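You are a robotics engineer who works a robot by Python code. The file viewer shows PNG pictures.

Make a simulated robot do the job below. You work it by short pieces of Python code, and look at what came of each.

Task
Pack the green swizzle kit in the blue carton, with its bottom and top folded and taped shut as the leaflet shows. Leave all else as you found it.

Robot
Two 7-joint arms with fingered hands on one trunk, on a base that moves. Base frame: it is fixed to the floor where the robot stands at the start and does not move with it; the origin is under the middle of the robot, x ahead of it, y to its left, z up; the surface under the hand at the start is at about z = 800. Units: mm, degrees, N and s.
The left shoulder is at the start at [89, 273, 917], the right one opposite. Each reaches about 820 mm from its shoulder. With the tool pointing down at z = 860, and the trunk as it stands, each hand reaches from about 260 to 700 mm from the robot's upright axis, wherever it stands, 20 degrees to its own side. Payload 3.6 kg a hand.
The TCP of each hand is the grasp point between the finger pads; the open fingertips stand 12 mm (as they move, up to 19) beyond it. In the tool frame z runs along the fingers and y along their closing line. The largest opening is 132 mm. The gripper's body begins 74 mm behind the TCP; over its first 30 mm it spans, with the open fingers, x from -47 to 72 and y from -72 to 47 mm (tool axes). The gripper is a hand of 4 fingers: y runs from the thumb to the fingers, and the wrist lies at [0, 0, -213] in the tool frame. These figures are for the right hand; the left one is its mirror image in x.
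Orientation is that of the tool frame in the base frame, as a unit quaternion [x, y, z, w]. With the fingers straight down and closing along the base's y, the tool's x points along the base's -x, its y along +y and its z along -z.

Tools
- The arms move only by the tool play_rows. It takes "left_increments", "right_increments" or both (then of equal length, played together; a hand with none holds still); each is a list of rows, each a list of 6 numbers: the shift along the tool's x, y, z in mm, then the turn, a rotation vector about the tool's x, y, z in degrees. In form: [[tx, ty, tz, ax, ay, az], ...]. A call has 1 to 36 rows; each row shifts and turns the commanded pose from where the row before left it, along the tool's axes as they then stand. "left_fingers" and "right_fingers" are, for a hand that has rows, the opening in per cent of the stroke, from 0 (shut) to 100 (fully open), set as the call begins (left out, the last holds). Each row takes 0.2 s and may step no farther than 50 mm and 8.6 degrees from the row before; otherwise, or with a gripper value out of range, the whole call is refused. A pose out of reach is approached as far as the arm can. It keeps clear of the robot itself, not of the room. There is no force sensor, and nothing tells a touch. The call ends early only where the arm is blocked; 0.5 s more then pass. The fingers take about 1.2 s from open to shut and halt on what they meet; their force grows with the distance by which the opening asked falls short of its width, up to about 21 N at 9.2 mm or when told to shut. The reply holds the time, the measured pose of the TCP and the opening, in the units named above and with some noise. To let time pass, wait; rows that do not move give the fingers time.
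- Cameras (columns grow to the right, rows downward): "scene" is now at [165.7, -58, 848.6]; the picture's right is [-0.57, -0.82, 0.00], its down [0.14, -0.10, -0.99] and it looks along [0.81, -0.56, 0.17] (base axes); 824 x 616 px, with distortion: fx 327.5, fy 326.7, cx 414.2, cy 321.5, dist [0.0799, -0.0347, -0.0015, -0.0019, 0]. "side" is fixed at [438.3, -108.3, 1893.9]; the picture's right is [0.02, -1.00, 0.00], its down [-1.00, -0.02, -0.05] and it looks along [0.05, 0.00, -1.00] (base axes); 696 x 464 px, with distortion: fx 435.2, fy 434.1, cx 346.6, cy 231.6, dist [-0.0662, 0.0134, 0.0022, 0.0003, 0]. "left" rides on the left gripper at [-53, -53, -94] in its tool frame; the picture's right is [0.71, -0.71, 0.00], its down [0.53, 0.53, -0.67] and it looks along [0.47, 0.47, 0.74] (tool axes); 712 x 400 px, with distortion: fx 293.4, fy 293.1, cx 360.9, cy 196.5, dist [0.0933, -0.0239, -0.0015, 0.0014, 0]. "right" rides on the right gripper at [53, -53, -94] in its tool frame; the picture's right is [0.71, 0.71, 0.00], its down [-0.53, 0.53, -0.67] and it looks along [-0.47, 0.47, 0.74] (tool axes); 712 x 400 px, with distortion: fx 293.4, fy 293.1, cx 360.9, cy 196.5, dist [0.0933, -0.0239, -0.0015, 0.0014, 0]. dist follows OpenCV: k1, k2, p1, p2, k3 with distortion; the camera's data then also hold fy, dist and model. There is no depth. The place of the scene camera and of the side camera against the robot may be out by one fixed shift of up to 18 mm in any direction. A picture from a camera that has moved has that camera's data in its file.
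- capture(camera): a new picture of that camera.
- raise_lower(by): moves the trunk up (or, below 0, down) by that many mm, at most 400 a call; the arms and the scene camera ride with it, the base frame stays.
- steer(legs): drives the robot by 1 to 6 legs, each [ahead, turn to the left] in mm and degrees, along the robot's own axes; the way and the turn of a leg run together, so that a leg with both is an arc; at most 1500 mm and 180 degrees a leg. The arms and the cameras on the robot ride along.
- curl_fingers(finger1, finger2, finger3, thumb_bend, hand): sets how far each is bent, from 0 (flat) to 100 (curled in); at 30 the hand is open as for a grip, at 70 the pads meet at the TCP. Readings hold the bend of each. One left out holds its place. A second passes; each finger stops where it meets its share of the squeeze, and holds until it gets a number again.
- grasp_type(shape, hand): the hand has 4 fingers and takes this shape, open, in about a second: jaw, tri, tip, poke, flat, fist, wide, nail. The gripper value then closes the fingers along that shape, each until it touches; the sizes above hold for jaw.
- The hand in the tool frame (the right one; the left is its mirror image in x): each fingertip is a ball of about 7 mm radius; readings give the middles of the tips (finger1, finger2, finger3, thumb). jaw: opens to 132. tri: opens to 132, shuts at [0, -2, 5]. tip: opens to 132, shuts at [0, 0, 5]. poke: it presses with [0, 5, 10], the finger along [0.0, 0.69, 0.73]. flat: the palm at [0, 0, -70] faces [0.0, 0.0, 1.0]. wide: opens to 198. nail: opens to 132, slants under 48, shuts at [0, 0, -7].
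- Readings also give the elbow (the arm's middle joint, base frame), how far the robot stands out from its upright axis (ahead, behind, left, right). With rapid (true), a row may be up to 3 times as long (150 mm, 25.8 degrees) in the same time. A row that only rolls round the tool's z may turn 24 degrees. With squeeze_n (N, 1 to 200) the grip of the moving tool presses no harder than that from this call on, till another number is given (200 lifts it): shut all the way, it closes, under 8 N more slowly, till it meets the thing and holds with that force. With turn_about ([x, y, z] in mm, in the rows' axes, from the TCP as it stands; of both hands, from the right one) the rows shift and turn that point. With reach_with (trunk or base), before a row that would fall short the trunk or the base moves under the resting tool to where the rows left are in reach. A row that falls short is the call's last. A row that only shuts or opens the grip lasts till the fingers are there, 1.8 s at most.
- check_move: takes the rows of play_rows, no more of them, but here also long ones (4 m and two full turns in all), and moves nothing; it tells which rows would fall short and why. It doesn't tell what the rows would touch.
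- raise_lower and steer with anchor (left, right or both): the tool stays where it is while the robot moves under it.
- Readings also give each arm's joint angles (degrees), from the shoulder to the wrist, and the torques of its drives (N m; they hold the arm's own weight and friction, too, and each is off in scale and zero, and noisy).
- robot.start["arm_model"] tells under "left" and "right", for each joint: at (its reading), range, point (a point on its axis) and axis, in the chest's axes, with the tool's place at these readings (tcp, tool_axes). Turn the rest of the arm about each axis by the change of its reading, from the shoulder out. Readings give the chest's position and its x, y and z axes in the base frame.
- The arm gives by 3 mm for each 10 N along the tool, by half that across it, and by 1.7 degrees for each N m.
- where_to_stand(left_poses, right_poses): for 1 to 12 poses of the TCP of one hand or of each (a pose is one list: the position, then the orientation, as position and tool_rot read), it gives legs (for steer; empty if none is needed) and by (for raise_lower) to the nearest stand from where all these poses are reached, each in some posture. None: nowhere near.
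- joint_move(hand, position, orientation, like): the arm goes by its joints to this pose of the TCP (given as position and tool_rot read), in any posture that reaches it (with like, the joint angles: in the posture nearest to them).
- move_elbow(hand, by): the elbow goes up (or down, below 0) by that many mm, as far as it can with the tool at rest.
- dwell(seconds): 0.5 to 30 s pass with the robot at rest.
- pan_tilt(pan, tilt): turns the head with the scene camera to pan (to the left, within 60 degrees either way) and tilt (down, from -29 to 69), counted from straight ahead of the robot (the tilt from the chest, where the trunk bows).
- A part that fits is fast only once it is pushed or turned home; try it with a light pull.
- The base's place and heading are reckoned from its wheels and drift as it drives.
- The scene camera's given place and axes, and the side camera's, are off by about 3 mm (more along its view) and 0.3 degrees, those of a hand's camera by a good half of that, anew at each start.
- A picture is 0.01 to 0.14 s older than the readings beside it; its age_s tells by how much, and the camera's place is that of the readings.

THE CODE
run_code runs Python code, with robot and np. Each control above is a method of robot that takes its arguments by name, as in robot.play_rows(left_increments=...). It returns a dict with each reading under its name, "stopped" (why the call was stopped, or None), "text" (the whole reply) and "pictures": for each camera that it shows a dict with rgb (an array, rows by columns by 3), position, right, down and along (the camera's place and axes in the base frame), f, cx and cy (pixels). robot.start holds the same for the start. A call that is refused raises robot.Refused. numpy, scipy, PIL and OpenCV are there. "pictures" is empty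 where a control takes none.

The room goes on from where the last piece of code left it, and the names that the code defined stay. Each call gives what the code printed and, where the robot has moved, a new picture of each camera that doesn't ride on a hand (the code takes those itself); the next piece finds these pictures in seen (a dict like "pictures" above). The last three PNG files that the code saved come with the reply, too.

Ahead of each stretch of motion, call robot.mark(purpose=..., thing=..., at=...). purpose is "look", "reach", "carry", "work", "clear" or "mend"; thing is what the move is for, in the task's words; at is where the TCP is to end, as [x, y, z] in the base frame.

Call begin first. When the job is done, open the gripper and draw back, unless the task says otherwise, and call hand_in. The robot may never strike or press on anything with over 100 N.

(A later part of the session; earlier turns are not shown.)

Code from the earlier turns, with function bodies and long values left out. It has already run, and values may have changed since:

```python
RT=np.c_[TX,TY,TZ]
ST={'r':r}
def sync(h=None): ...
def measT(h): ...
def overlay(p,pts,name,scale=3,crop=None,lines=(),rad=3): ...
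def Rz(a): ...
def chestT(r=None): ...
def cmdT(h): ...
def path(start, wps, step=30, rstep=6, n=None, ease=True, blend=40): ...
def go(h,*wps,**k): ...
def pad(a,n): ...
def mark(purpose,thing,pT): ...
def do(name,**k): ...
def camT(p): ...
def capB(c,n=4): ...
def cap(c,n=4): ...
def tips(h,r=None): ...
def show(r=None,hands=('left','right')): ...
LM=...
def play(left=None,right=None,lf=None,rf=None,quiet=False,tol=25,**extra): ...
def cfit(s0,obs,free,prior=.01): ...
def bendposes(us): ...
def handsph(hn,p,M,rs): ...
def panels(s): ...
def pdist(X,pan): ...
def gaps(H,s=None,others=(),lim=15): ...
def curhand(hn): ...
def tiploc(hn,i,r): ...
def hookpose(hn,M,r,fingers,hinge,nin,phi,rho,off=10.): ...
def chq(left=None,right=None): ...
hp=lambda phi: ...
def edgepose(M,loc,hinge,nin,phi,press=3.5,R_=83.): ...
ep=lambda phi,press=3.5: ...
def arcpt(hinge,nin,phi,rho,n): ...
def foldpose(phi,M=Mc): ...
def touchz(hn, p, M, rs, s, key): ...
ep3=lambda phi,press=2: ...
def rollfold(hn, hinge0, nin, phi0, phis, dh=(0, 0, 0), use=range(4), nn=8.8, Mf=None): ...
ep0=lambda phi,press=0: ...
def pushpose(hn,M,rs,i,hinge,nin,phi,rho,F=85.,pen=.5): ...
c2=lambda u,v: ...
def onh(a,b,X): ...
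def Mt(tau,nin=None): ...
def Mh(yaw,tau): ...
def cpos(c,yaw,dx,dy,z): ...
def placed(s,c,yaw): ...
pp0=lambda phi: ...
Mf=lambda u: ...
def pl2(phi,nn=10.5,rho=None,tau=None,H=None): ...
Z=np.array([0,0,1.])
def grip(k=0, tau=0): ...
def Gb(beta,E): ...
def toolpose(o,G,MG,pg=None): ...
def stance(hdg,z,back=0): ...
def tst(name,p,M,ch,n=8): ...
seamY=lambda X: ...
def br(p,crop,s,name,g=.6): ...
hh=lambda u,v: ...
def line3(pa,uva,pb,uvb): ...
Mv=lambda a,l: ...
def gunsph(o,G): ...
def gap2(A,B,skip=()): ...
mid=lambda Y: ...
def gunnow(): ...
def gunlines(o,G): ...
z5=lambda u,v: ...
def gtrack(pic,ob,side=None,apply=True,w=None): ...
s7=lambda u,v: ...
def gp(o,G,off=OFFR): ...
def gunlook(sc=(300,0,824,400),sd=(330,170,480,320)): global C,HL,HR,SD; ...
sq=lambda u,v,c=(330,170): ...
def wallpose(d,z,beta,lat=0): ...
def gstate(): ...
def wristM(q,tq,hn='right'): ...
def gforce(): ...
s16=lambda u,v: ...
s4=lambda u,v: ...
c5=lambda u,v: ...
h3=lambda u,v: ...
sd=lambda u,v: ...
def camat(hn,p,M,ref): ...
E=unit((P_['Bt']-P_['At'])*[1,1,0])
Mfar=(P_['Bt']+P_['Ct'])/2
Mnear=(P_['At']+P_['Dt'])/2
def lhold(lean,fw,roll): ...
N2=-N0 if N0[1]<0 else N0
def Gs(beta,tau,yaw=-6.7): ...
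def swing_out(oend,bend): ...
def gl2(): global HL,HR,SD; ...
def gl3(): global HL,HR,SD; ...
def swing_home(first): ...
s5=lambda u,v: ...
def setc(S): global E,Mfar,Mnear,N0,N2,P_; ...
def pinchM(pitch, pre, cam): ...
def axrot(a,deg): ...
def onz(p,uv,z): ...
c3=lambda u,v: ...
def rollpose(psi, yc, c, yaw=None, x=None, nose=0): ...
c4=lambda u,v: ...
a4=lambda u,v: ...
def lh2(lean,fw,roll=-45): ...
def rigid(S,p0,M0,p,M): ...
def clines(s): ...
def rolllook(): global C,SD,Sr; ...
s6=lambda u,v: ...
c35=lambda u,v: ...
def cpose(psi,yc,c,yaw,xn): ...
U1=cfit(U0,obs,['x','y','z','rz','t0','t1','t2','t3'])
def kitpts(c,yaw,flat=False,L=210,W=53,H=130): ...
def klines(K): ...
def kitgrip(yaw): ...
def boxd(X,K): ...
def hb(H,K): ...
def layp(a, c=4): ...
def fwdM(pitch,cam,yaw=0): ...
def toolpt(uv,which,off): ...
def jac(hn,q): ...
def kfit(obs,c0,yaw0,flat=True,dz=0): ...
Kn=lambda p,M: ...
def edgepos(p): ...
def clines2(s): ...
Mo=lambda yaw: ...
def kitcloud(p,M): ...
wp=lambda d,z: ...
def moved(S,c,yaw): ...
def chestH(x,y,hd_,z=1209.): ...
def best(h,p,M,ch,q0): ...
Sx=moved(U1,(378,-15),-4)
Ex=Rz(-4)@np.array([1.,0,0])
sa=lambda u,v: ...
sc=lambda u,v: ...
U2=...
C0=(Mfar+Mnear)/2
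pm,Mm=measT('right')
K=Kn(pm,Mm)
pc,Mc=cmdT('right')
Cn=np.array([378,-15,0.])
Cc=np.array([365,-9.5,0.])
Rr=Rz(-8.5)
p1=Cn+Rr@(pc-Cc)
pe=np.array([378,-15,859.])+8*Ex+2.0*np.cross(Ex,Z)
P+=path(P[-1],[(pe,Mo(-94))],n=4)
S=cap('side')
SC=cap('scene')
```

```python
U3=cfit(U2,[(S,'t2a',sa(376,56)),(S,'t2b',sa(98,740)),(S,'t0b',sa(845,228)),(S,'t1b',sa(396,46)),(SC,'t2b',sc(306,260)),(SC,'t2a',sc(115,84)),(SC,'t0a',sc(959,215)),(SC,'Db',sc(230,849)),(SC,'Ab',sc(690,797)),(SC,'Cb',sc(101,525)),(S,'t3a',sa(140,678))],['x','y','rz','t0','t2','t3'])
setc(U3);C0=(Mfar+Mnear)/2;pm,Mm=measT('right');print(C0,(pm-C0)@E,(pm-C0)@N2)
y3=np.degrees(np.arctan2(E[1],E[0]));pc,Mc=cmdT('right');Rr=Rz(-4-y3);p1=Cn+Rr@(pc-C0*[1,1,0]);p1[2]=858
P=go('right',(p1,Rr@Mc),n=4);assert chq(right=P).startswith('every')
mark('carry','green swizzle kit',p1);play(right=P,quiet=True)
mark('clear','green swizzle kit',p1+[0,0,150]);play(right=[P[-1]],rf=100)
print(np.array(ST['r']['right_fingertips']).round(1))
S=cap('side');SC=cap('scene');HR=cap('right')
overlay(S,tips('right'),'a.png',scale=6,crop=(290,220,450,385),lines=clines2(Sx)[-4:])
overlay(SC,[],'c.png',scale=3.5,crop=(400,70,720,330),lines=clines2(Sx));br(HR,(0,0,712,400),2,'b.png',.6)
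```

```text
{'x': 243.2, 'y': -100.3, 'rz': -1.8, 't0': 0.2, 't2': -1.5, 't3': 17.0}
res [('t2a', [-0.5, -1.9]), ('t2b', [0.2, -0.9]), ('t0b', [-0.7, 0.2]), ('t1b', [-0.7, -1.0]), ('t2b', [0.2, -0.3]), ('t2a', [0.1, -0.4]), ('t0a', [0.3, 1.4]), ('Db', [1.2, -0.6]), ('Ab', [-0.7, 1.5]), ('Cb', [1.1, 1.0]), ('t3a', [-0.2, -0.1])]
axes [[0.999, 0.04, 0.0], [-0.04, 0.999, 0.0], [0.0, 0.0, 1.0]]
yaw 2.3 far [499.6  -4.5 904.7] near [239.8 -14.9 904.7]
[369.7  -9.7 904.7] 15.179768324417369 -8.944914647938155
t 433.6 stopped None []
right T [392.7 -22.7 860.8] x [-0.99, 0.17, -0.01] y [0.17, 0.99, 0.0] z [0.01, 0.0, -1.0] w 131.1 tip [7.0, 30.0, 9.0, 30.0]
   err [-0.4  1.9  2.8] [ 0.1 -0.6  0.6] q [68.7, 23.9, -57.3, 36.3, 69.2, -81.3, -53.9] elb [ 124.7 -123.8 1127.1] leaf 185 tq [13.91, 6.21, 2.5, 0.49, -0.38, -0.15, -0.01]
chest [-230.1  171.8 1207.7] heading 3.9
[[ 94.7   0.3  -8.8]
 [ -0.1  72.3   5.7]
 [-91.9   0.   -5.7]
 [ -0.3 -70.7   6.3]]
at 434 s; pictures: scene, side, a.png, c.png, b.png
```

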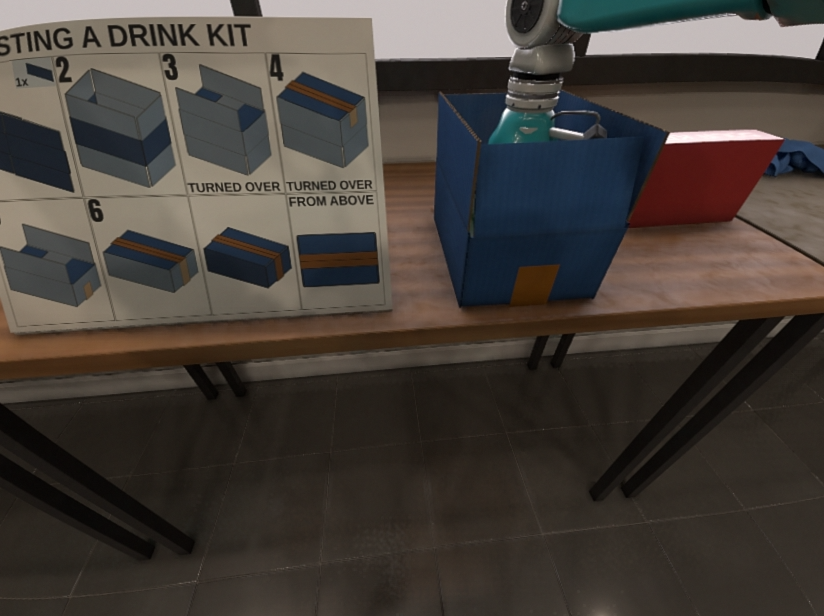

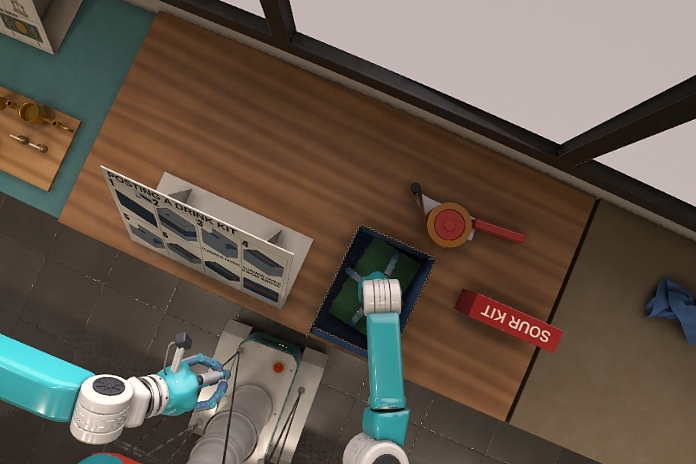

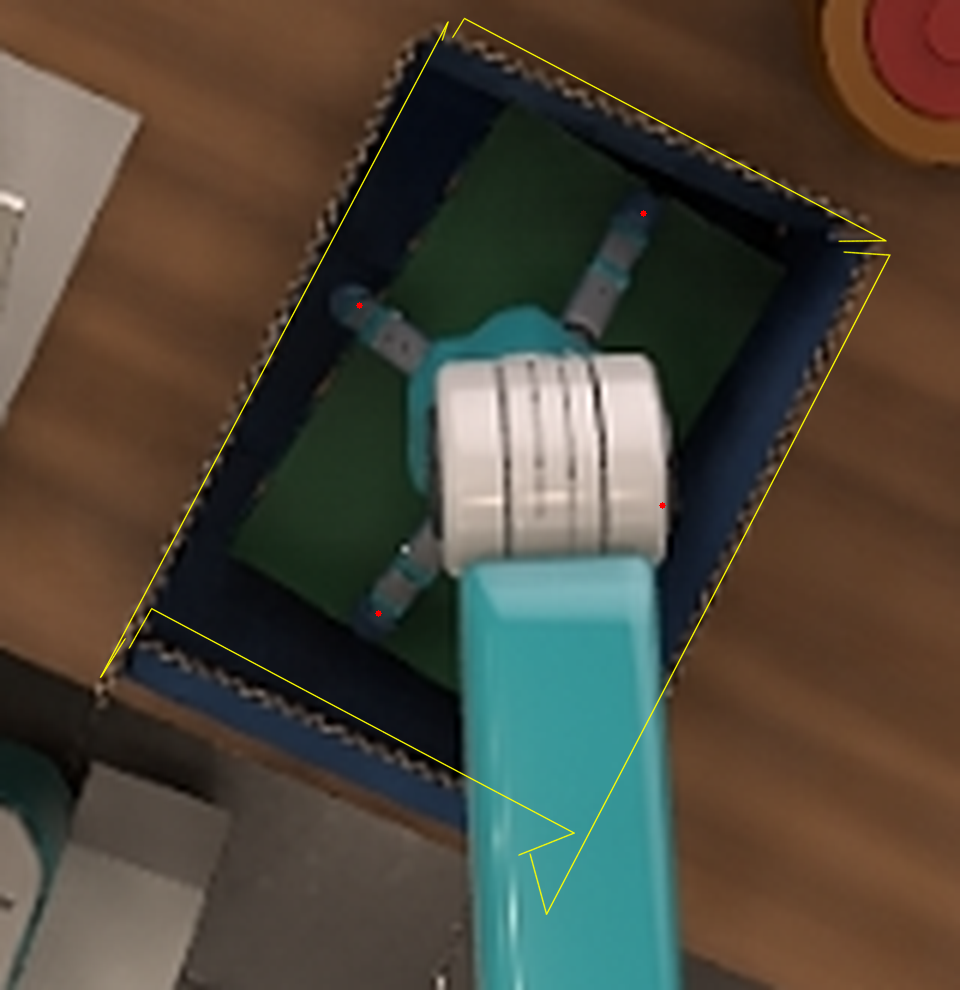

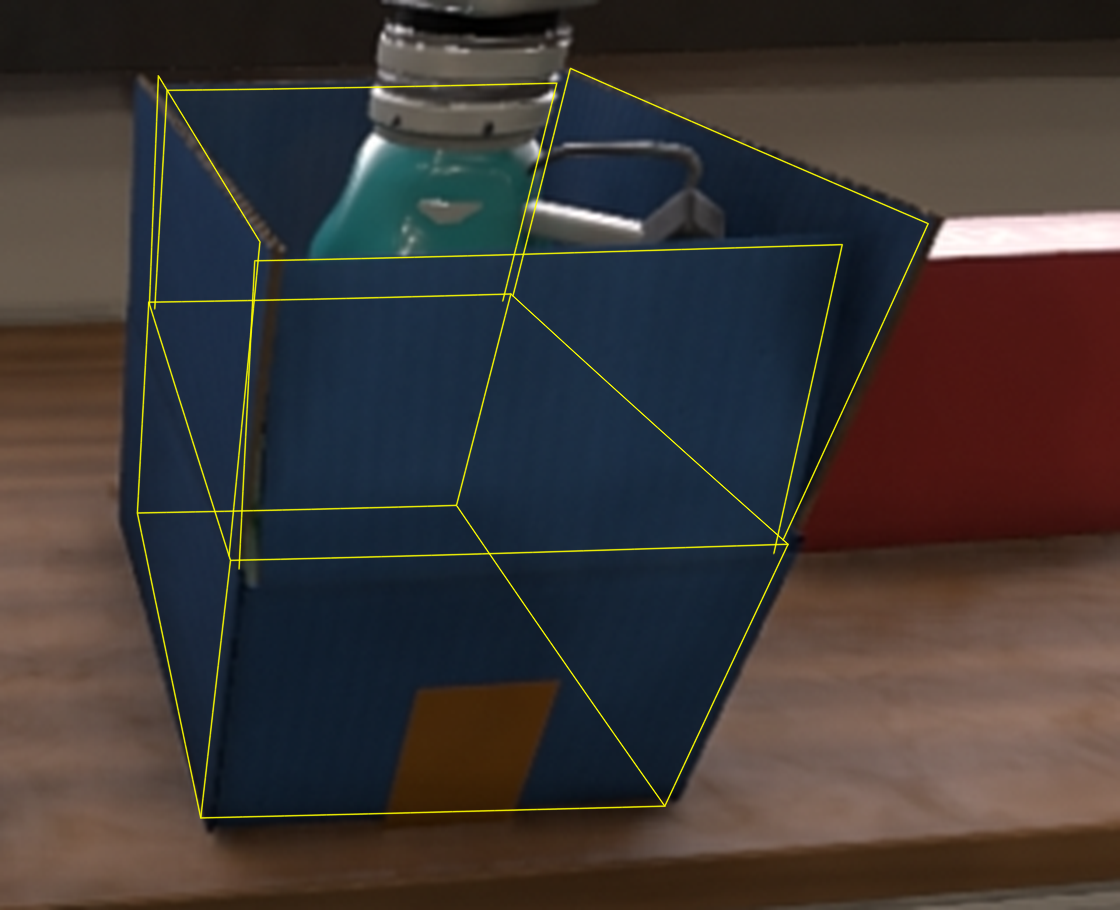

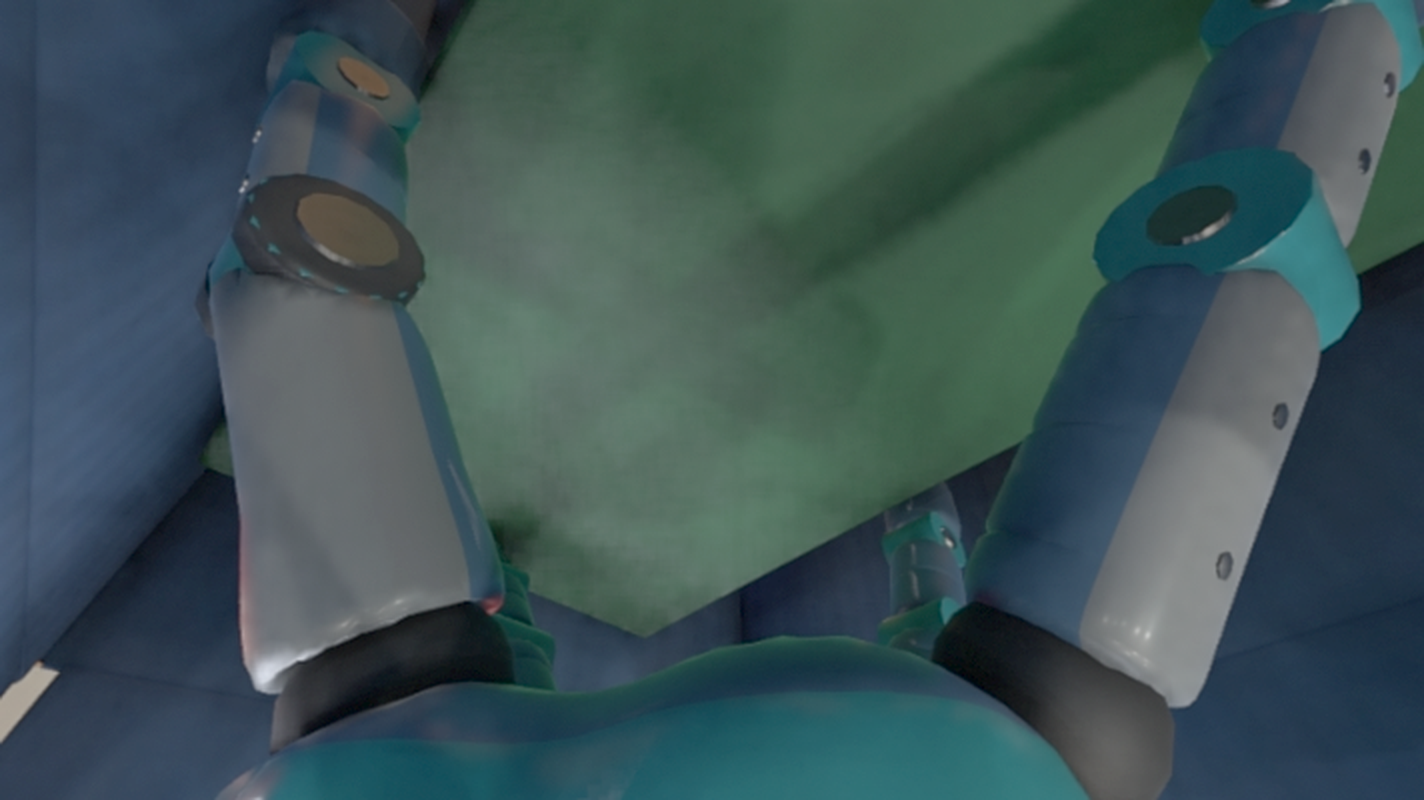

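```python
U4=cfit(U3,[(S,'t2a',sa(420,42)),(S,'t2b',sa(98,705)),(S,'t0b',sa(876,240)),(S,'t1b',sa(442,32)),(SC,'t2b',sc(279,250)),(SC,'t2a',sc(140,78)),(SC,'t0a',sc(940,217)),(SC,'Db',sc(210,830)),(SC,'Ab',sc(677,801)),(SC,'Cb',sc(119,518)),(S,'t3a',sa(140,645))],['x','y','rz','t0','t2','t3'])
setc(U4);C0=(Mfar+Mnear)/2;yw=np.degrees(np.arctan2(E[1],E[0]))
pc,Mc=cmdT('right');wp=lambda d,l,z:np.r_[(C0+d*E+l*N2)[:2],z]
PR=go('right',(pc+[0,1.5,18],Mc),(wp(12,-3,905),Mo(yw-93)),(wp(11,-2,1025),Mo(yw-90)),([330,0,1055],Mo(yw-90)),([250,25,1050],Mo(yw-90)),step=30,blend=12)
ML=Mh(0,12)
PL=go('left',([68,165,1085],ML),n=len(PR)-3)
print(len(PR),chq(left=PL,right=PR))
PLp=pad(PL,len(PR))
for (pl,Ml),(pr,Mr) in list(zip(PLp,PR))[::1]:
    print(pr.round(0),gaps(handsph('right',pr,Mr,[95,72,95,72]),U4,[handsph('left',pl,Ml,13)],lim=6))
```

```text
{'x': 242.9, 'y': -95.1, 'rz': -3.7, 't0': 0.2, 't2': -1.0, 't3': 16.9}
res [('t2a', [-0.4, -2.0]), ('t2b', [0.4, -0.7]), ('t0b', [-1.0, 0.4]), ('t1b', [-1.4, -1.1]), ('t2b', [0.1, -0.4]), ('t2a', [0.2, 0.1]), ('t0a', [0.2, 1.4]), ('Db', [1.0, -0.2]), ('Ab', [-0.9, 0.8]), ('Cb', [1.2, 0.2]), ('t3a', [0.1, 0.1])]
axes [[1.0, -0.024, 0.0], [0.024, 1.0, 0.0], [0.0, 0.0, 1.0]]
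yaw -1.4 far [504.9 -15.8 904.7] near [245.   -9.6 904.7]
13 every row is in reach
[393. -24. 869.] {'W0': (-9.1, 'f4.1'), 't0': (-0.7, 'f4.3')}
[390. -19. 892.] {'W0': (-7.8, 'f4.2'), 't0': (-7.8, 'f4.2'), 'W2': (4.6, 'f2.2'), 't2': (4.6, 'f2.2')}
[387. -16. 919.] {'W0': (3.9, 'f4.0'), 't0': (-4.9, 'f4.2'), 't2': (1.4, 'f2.2')}
[387. -16. 946.] {'t0': (-4.8, 'f4.2'), 't2': (1.6, 'f2.2')}
[386. -15. 974.] {'t0': (-4.7, 'f4.2'), 't2': (1.8, 'f2.2')}
[ 386.  -15. 1001.] {'t0': (2.6, 'f4.0')}
[ 381.  -14. 1026.] {}
[ 359.   -8. 1040.] {}
[ 335.   -1. 1052.] {}
[ 309.    6. 1054.] {}
[ 283.   15. 1052.] {}
[ 261.   22. 1051.] {}
[ 250.   25. 1050.] {}
at 434 s; pictures: scene, side
```

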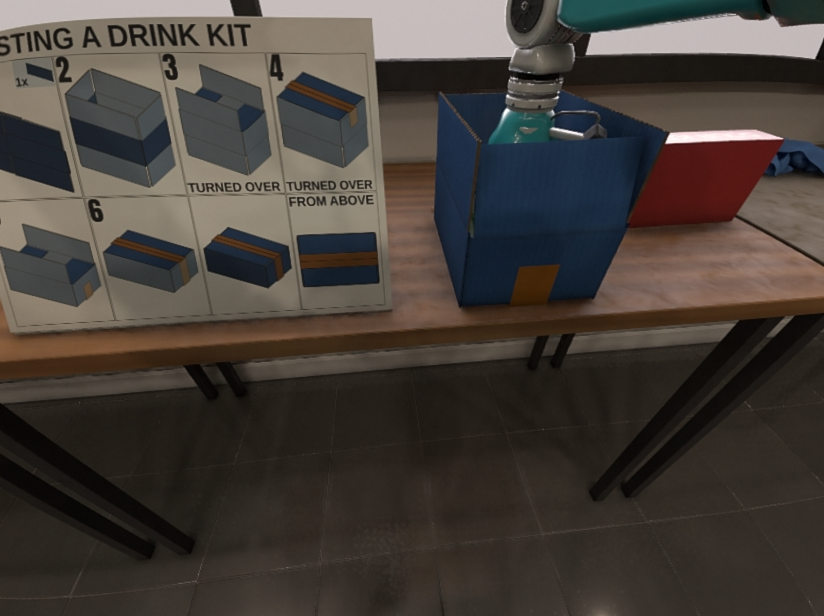

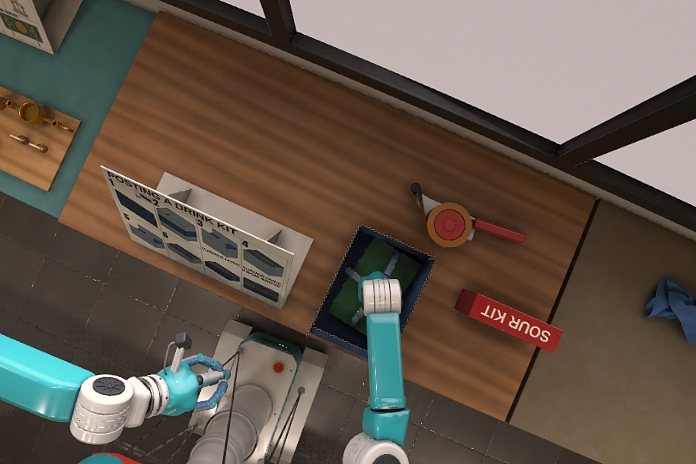

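```python
mark('clear','green swizzle kit',PR[-1][0])
play(left=PL,right=PR)
S=cap('side');SC=cap('scene')
overlay(S,[],'a.png',scale=6,crop=(290,220,450,385),lines=clines2(U4)[-4:])
overlay(SC,[],'c.png',scale=3.5,crop=(400,70,720,330),lines=clines2(U4))
print(LM)
```

```text
t 436.7 stopped None []
left T [  67.5  165.6 1083.5] x [-1.0, 0.0, 0.0] y [0.0, 0.98, -0.21] z [-0.0, -0.21, -0.98] w 12.1 jaw [66.0, 66.0, 65.0, 66.0]
   err [-0.5  0.6 -1.5] [-0.   0.2 -0.1] q [100.8, 31.3, -73.3, 115.1, -79.0, 74.3, 10.6] elb [  88.9  497.8 1305.6] leaf 332 tq [11.26, 3.62, 5.14, -1.25, 0.01, -0.11, 0.06]
right T [ 249.5   25.1 1050.3] x [-1.0, 0.02, -0.0] y [0.02, 1.0, -0.0] z [0.0, -0.0, -1.0] w 132.0 tip [10.0, 30.0, 6.0, 30.0]
   err [-0.5  0.1  0.3] [-0.1 -0.   0.1] q [77.1, 47.3, -58.6, 96.9, 88.4, -100.1, -20.8] elb [ 111.6 -228.7 1216.8] leaf 208 tq [13.55, 5.19, 5.76, 0.72, 0.05, 0.05, -0.05]
chest [-231.   171.7 1208.2] heading 3.9
{'hub': (602, -126.5, 856), 'roller': (652, -15, 857), 'cnr': (471, 34, 812), 'cfr': (739, 35, 812), 'redFLb': (476, -225, 800), 'redNLb': (423, -225, 800), 'redNLt': (423, -225, 930), 'redFLt': (476, -225, 930), 'redNRt': (423, -435, 930), 'redFRt': (476, -435, 930), 'grFLb': (348.3, -196.7, 800), 'grNLb': (295, -193, 800), 'grFLt': (348.3, -196.7, 930), 'grNLt': (295, -193, 930), 'leafTR': (396.5, 163.5, 1066), 'cnl': (470, 455, 806), 'cfl': (737, 457, 806), 'footFR': (437, 162.5, 804), 'slotn': (555, 292.5, 812)}
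at 437 s; pictures: scene, side, a.png, c.png
```

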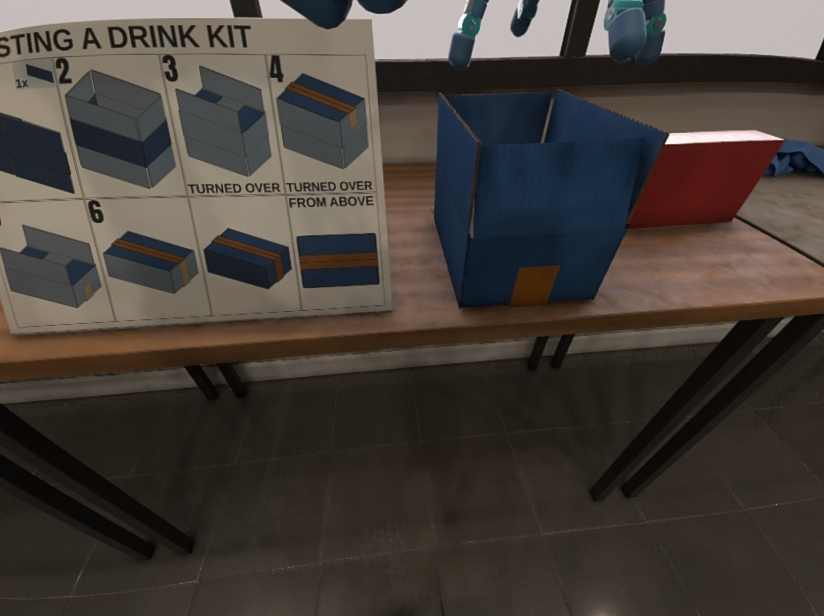

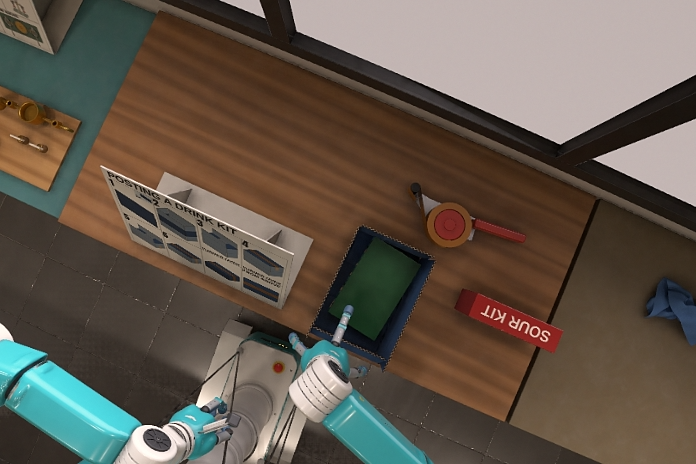

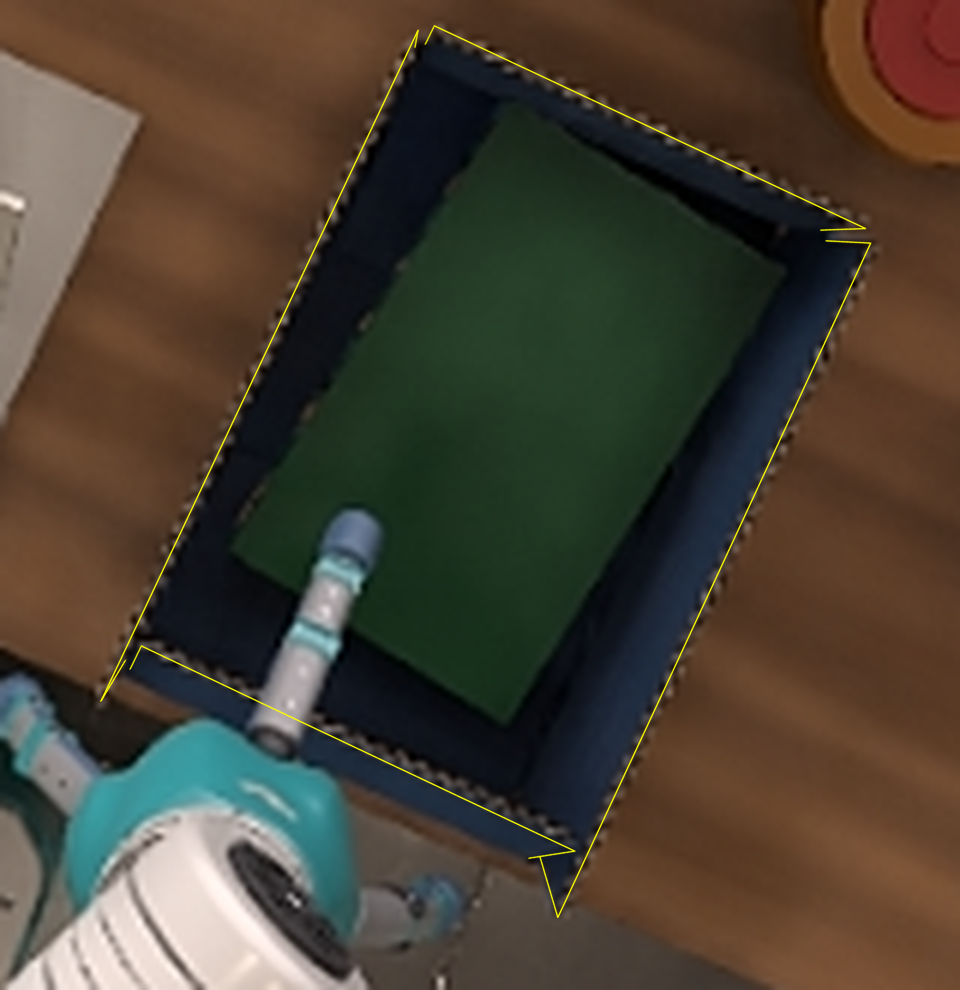

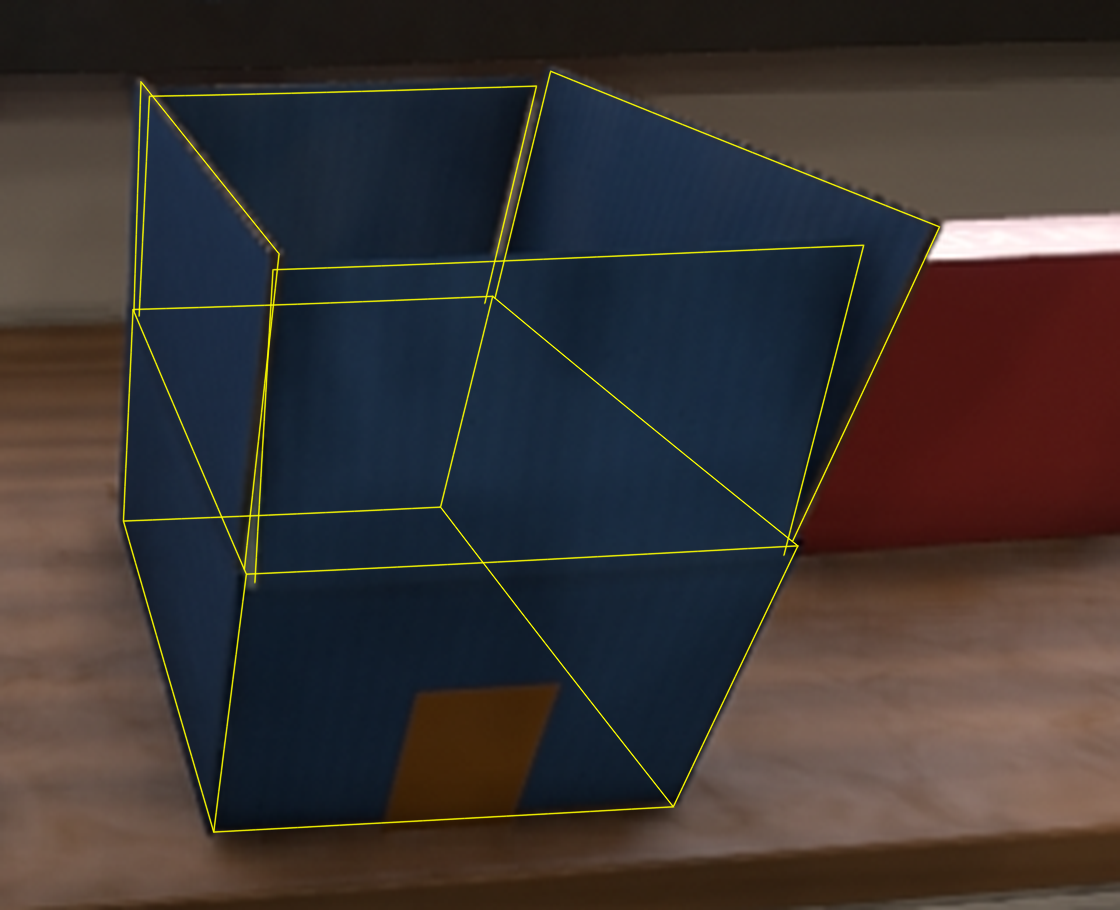

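```python
c,_=chestT();h0=ST['r']['robot x, y, heading'][2]-np.degrees(np.arctan2(RT[1,0],RT[0,0]))
d=Rz(-h0)@(np.array([41,98,c[2]])-c);th=2*np.degrees(np.arctan2(d[1],d[0]));s_=np.linalg.norm(d)/2*np.radians(th/2)/np.sin(np.radians(th/2))
print(d,th,s_)
mark('reach','top flaps of the blue carton',[522,-49,1050])
r=do('steer',legs=[[float(s_),float(th)],[float(s_),float(-th)]]);sync();show();print(r['text'][-400:])
S=cap('side');HRb=capB('right');HLb=capB('left');SCb=capB('scene')
overlay(S,np.r_[tips('right'),tips('left')],'a.png',scale=5,crop=(270,190,480,385),lines=clines2(U4)[-4:])
overlay(camT(HRb),[LM['hub'],LM['roller']],'b.png',scale=2,lines=clines2(U4))
overlay(camT(HLb),[LM['leafTR'],LM['footFR']],'c.png',scale=2,lines=clines2(U4))
```

```text
[266.5 -91.9   0. ] -38.04100103752781 143.54518740723844
t 441.0 stopped None []
left T [ 338.5   80.7 1084.9] x [-1.0, 0.0, 0.0] y [-0.0, 0.98, -0.21] z [-0.0, -0.21, -0.98] w 12.1 jaw [66.0, 66.0, 65.0, 66.0]
   err [0. 0. 0.] [0. 0. 0.] q [100.9, 31.2, -73.2, 115.1, -78.8, 74.4, 10.6] elb [ 357.8  414.1 1307.1] leaf 126 tq [11.63, 3.55, 5.41, -1.78, -0.01, -0.02, 0.02]
right T [ 521.1  -58.5 1051. ] x [-1.0, 0.02, 0.0] y [0.02, 1.0, -0.0] z [-0.0, -0.0, -1.0] w 132.0 tip [10.0, 30.0, 5.0, 30.0]
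   err [0. 0. 0.] [0. 0. 0.] q [77.1, 47.4, -58.4, 96.9, 88.5, -100.2, -20.9] elb [ 387.8 -309.4 1215.2] leaf 259 tq [13.78, 4.3, 5.74, 0.33, -0.04, 0.02, -0.09]
chest [  40.1   87.3 1208.7] heading 4.1
 -20.9]
right_joint torques: [13.78, 4.3, 5.74, 0.33, -0.04, 0.02, -0.09]
right_elbow: [222.4, -436.7, 1215.2]
trunk travel left (down, up): [-487.0, 189.0]
robot x, y, heading: [54.9, 65.7, -19.5]
stands out: [578.0, 259.0, 364.0, 491.0]
chest position: [62.2, 65.9, 1208.7]
chest axes: [[0.9427, -0.3334, -0.0142], [0.3335, 0.9428, -0.0001], [0.0134, -0.0047, 0.9999]]
head pan, tilt: [-10.0, 42.0]
at 441 s; pictures: scene, side, a.png, b.png, c.png
```

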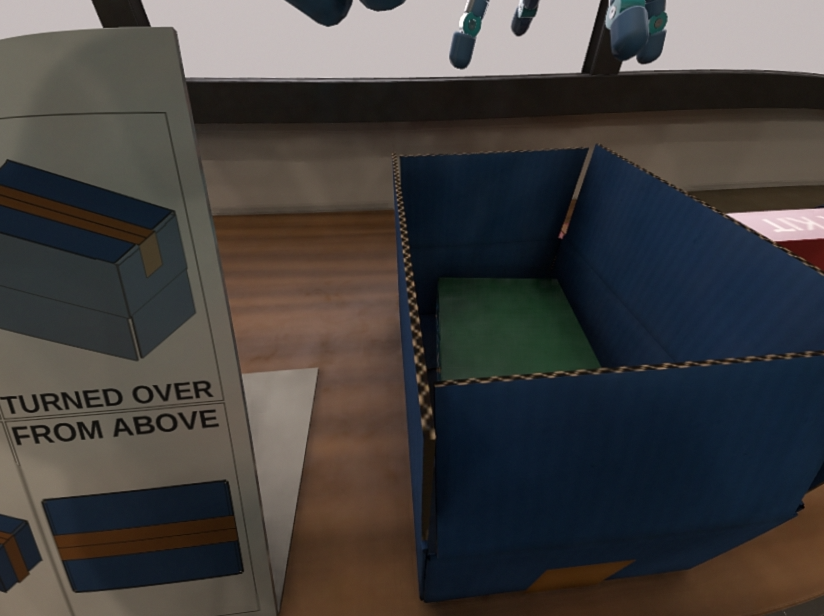

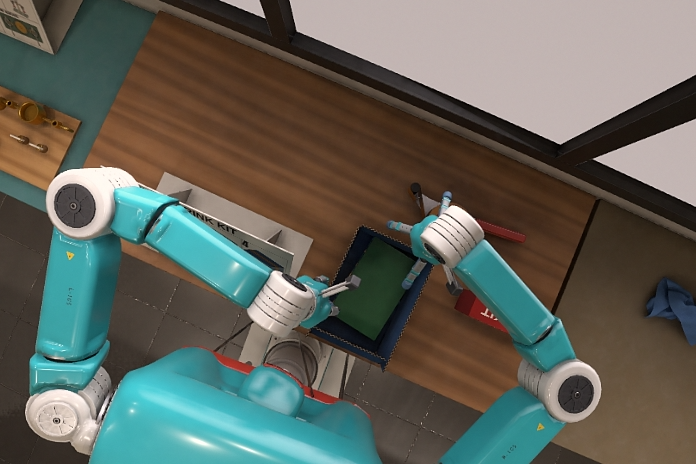

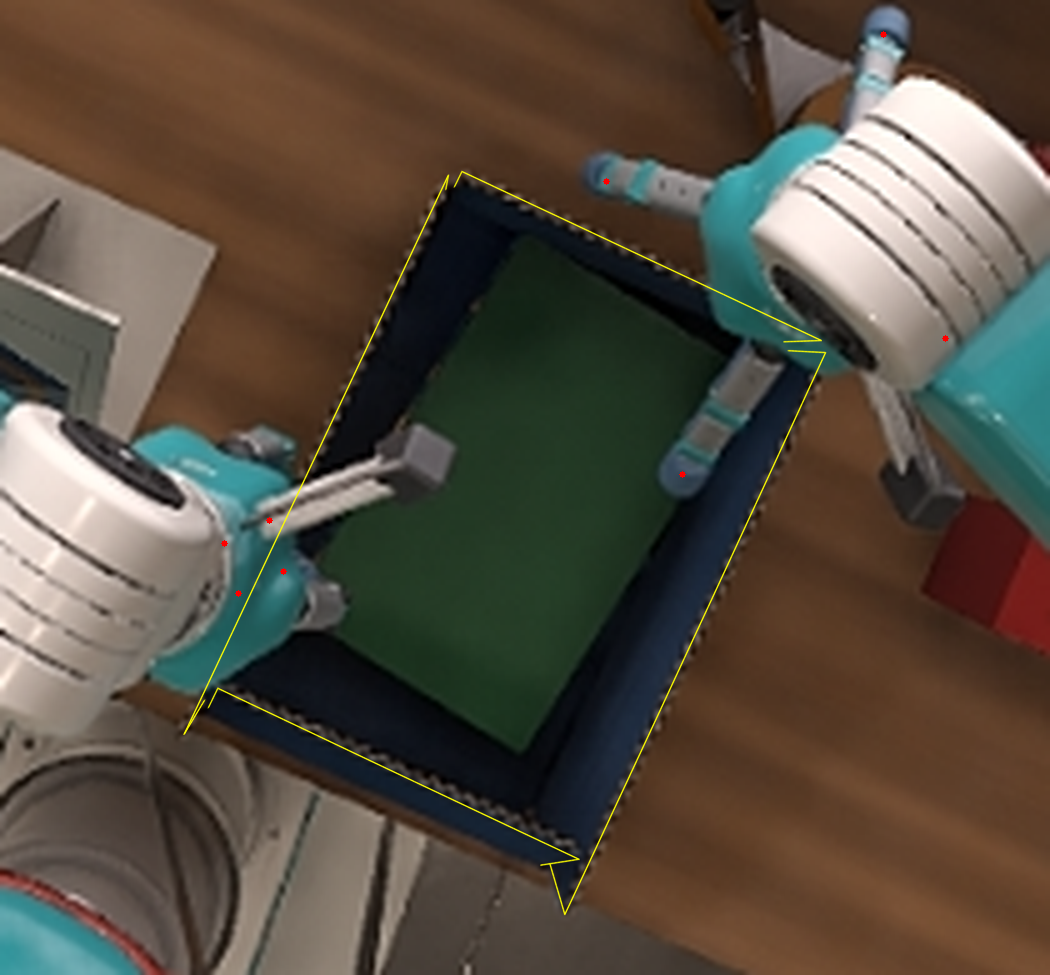

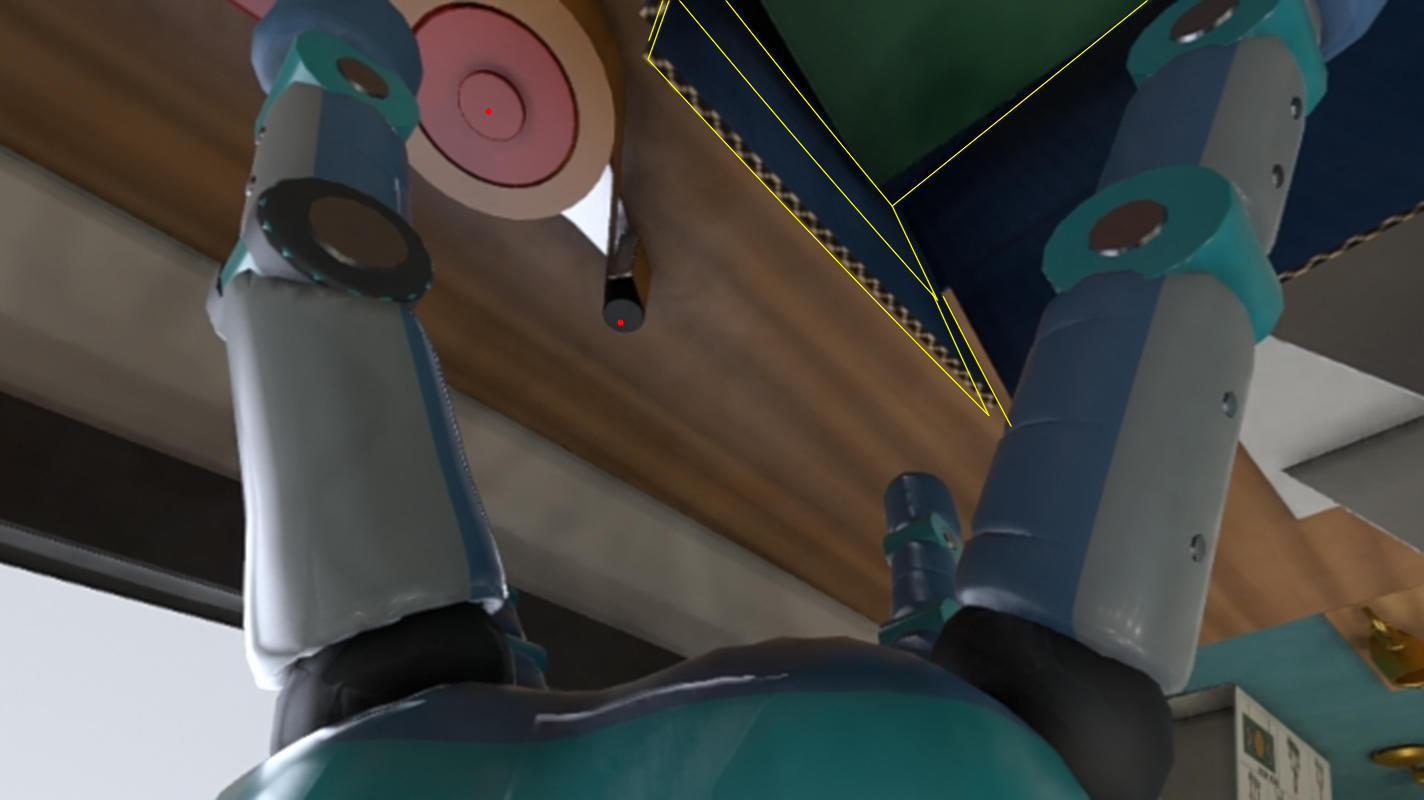

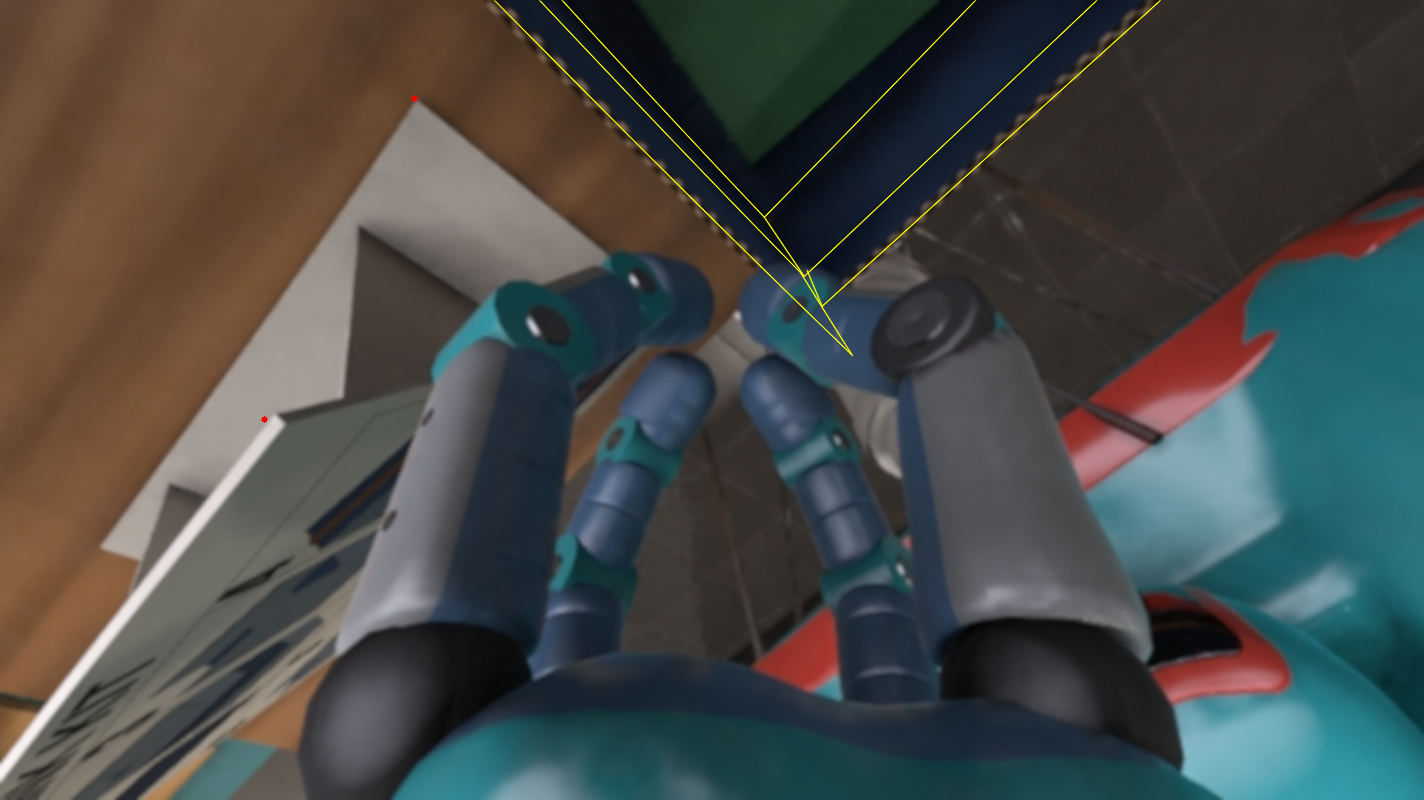

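```python
SC=camT(SCb);HR=camT(HRb);HL=camT(HLb)
U4['FS']=85.5
overlay(SC,[],'a.png',scale=2.5,crop=(370,120,824,616),lines=clines2(U4))
overlay(HR,[],'b.png',scale=4,crop=(300,0,560,230),lines=clines2(U4)[-4:])
```

```text
at 441 s; pictures: a.png, b.png
```

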